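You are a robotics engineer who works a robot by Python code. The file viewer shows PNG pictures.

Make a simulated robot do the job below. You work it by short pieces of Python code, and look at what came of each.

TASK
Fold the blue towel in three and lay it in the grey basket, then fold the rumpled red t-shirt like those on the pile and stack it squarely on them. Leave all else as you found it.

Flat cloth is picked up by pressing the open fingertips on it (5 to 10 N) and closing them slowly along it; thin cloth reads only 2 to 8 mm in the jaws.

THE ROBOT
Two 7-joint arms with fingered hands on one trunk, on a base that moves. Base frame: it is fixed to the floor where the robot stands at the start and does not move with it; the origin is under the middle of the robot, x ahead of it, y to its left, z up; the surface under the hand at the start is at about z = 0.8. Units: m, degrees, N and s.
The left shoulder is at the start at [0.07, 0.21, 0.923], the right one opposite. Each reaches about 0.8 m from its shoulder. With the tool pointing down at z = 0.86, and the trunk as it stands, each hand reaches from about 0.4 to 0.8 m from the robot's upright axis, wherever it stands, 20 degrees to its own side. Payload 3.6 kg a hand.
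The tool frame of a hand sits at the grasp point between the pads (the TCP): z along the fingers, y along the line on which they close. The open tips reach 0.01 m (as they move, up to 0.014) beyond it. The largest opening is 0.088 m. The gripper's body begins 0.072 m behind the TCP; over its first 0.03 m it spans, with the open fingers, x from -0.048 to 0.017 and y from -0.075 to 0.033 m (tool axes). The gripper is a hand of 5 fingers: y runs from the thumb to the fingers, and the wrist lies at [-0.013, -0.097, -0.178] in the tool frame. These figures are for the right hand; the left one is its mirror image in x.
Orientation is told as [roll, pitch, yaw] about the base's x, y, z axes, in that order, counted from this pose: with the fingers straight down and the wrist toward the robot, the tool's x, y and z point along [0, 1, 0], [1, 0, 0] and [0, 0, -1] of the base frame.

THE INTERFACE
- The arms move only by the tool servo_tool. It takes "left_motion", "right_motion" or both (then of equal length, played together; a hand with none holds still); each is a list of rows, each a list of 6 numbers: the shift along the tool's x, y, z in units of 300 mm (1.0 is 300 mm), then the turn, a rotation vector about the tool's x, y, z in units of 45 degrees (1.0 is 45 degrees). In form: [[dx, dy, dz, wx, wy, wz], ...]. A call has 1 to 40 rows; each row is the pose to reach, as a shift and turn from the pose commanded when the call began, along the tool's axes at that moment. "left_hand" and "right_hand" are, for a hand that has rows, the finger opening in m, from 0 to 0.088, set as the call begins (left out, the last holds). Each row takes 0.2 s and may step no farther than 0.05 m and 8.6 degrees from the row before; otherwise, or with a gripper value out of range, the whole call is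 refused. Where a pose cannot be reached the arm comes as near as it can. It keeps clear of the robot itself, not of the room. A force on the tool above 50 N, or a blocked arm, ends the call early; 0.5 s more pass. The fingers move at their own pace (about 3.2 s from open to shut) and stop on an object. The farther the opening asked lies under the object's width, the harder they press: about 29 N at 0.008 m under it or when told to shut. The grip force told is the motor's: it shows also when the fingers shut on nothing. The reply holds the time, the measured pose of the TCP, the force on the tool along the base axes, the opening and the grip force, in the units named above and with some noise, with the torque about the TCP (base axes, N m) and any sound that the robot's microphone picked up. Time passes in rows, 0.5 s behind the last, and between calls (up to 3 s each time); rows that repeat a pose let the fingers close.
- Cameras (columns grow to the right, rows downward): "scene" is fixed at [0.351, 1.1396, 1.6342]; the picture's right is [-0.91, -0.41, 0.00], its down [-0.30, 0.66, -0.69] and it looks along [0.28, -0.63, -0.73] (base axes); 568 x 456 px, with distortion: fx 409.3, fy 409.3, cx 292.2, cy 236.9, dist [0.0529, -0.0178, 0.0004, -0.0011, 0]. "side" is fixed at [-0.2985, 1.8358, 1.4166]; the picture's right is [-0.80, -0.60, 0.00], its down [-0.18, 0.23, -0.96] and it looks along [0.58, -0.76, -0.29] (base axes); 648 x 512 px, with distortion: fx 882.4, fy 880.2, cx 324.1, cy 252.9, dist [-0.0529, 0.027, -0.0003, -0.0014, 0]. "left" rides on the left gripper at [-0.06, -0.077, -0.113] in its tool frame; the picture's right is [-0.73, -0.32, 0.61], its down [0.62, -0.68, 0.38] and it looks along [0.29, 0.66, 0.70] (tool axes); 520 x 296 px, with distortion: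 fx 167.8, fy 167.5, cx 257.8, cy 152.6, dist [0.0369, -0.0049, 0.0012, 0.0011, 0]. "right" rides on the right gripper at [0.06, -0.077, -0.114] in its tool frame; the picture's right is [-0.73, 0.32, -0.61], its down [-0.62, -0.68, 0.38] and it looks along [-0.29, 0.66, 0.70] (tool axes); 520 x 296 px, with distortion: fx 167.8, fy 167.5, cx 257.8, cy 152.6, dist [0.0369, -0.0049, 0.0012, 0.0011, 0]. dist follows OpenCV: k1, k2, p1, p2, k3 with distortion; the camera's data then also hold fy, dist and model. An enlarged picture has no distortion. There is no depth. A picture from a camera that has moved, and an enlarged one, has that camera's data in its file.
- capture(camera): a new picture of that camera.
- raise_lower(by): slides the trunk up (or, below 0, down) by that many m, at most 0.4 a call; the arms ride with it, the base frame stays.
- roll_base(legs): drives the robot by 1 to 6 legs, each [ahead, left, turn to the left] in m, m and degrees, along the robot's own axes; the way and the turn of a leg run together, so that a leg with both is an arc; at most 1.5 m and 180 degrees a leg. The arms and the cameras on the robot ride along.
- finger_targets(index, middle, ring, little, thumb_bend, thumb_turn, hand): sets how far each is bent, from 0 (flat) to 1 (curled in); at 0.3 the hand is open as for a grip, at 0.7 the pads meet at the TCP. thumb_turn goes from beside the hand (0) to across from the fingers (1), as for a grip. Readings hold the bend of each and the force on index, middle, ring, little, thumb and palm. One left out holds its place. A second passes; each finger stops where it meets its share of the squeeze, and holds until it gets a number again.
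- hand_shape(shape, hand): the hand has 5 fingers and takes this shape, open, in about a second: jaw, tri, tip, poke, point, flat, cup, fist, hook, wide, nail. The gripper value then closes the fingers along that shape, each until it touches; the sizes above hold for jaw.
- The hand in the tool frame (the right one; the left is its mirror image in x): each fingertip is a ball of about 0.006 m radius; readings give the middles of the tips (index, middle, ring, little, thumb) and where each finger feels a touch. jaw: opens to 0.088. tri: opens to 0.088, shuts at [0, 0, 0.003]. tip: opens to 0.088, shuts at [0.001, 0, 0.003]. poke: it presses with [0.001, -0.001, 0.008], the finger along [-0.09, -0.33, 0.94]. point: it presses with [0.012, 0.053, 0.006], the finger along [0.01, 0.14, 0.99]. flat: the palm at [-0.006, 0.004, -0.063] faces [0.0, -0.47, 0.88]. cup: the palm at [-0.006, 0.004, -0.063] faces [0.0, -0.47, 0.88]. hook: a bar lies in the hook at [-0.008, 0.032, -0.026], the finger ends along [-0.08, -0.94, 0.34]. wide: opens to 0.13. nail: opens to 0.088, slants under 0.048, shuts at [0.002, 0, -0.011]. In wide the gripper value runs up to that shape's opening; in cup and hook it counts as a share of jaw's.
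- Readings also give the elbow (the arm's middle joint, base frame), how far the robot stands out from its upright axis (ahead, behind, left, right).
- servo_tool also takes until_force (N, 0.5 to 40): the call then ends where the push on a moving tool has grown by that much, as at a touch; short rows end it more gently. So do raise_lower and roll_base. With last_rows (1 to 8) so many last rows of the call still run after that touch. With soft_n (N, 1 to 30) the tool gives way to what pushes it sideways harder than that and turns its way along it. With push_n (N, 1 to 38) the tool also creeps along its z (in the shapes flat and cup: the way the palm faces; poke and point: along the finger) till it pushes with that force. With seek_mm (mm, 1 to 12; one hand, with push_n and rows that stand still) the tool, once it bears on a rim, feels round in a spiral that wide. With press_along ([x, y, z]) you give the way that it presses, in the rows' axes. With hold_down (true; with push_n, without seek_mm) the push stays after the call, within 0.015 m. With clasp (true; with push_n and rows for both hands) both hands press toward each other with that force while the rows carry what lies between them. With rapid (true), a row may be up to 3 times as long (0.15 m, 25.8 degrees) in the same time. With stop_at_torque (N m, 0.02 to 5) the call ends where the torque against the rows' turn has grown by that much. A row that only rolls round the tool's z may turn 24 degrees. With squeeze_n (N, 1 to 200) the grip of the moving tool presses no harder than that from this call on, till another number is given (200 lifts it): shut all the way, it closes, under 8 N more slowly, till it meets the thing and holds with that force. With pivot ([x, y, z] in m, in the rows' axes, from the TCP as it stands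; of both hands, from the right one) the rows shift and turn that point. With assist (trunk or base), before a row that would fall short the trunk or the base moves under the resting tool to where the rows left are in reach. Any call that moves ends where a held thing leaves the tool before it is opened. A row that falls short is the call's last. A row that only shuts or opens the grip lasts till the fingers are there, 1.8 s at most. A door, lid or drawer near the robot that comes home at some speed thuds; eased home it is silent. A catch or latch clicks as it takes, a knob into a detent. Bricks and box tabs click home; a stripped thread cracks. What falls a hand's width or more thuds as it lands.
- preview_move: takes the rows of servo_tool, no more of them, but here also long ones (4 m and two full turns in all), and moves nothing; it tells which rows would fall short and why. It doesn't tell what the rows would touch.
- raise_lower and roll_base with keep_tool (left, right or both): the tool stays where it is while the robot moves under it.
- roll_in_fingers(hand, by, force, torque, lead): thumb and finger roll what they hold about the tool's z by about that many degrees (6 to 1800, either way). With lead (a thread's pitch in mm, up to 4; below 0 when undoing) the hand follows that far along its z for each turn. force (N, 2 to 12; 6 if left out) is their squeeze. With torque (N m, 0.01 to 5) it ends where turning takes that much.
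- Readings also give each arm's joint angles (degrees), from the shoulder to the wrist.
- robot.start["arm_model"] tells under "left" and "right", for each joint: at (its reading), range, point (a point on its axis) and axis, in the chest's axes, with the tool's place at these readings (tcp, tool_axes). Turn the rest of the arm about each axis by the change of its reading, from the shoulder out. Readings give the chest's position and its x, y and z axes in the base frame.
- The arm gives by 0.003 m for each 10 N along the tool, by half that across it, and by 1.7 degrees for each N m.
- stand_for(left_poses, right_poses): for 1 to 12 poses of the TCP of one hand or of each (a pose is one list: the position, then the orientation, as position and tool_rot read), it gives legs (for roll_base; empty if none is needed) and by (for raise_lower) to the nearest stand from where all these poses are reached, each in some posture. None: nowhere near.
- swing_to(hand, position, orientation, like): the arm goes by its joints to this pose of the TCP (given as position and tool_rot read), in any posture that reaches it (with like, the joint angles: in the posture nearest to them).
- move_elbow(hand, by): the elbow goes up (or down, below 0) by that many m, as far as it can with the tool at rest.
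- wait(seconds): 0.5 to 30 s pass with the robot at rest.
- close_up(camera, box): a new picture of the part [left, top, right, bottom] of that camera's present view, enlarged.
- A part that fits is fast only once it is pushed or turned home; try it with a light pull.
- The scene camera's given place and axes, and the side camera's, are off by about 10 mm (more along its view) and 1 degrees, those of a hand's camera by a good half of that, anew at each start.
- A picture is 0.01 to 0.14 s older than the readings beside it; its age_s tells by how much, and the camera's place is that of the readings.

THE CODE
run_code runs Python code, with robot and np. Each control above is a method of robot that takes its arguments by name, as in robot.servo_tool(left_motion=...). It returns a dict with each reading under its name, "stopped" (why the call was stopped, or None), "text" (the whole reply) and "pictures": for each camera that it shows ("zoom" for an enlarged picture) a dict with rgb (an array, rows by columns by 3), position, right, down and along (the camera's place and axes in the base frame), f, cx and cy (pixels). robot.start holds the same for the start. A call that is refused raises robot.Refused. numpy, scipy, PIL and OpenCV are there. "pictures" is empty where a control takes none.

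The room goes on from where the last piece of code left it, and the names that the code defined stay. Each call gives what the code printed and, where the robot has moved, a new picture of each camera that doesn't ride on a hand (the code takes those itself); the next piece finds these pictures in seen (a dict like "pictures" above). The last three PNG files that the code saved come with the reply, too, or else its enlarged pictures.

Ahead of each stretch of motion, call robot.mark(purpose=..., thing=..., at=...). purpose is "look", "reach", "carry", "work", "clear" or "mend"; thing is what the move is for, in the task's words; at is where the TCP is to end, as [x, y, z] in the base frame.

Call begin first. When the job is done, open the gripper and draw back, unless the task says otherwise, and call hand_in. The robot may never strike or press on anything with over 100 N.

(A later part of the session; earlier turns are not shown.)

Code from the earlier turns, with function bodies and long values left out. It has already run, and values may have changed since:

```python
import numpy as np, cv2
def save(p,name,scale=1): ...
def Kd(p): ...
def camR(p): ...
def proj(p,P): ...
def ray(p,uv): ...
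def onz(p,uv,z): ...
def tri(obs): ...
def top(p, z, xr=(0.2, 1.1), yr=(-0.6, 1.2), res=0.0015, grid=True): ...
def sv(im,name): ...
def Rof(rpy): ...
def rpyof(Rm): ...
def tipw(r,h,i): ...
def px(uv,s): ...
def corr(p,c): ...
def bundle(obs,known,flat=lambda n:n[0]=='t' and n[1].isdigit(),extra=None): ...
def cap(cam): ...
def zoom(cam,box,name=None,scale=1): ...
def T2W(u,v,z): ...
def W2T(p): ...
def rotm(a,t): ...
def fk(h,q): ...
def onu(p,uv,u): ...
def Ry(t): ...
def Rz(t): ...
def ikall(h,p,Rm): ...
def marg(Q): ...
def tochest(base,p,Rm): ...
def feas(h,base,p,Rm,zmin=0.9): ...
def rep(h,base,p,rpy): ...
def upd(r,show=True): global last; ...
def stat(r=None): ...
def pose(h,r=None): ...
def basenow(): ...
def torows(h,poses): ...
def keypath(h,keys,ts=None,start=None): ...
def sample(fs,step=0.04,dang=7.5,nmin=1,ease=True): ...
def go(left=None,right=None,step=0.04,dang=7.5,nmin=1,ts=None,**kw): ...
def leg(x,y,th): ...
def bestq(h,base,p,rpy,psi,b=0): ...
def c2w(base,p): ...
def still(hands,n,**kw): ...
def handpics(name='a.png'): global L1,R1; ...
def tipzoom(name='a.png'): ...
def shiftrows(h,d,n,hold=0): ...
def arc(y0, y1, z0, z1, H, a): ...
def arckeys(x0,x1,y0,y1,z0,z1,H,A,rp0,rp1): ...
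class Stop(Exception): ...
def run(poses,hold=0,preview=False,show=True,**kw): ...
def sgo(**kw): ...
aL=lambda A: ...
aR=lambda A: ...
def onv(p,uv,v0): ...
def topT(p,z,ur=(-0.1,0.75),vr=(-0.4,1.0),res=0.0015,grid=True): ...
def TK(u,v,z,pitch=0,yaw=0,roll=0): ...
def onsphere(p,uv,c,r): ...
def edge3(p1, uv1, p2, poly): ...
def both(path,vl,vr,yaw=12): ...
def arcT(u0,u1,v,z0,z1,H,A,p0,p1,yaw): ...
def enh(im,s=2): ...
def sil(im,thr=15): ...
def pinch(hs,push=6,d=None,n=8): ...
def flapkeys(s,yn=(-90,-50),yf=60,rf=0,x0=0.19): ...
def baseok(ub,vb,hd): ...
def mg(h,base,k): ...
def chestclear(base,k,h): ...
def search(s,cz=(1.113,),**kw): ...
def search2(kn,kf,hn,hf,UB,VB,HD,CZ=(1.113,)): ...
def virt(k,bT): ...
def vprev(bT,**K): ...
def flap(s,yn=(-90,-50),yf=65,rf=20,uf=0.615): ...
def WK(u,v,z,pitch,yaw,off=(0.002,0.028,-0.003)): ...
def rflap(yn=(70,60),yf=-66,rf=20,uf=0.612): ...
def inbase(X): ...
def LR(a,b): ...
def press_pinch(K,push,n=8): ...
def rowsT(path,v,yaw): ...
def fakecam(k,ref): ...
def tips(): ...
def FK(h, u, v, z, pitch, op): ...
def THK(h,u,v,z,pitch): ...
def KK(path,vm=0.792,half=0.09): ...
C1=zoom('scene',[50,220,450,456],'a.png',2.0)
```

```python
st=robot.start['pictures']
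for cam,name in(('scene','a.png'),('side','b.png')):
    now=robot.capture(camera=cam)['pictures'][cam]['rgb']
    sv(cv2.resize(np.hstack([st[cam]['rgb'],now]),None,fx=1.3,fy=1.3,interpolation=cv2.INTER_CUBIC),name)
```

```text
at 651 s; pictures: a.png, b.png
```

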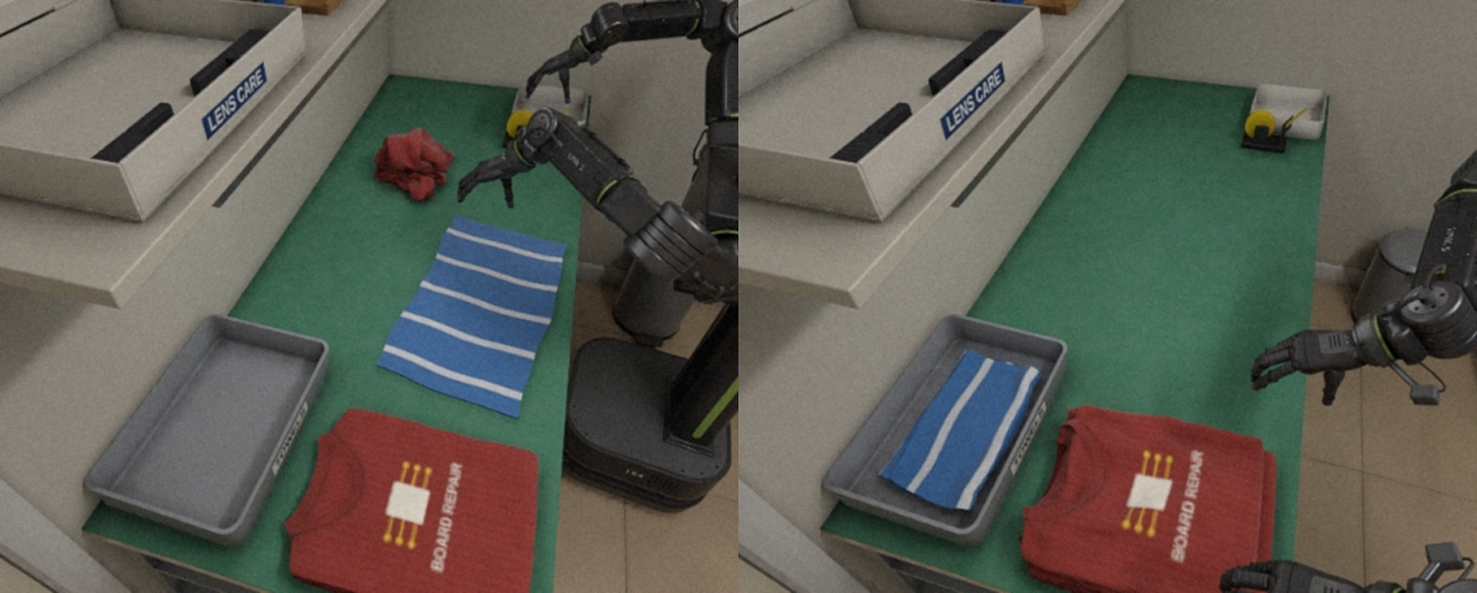

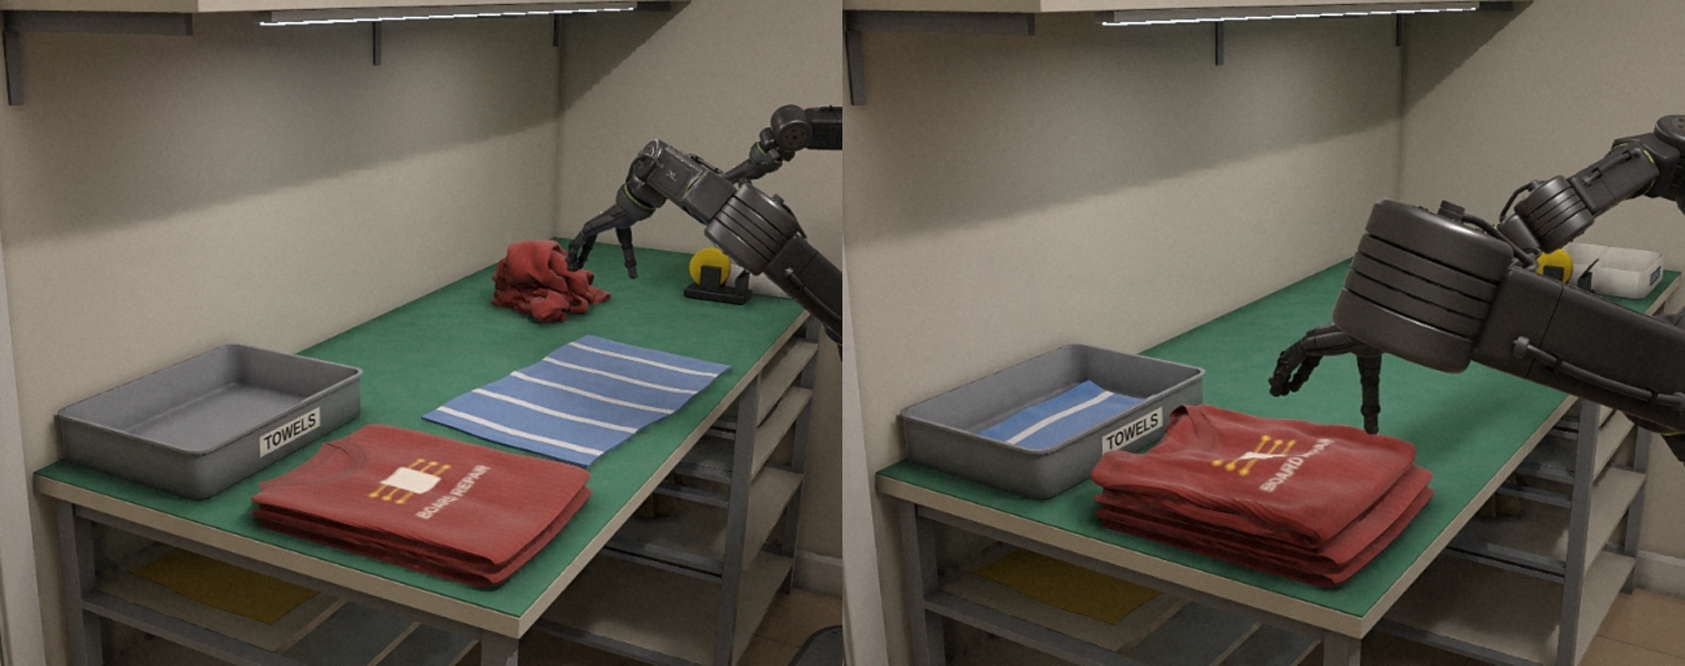

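Request:
hand_in()

```text
Handed in.
```

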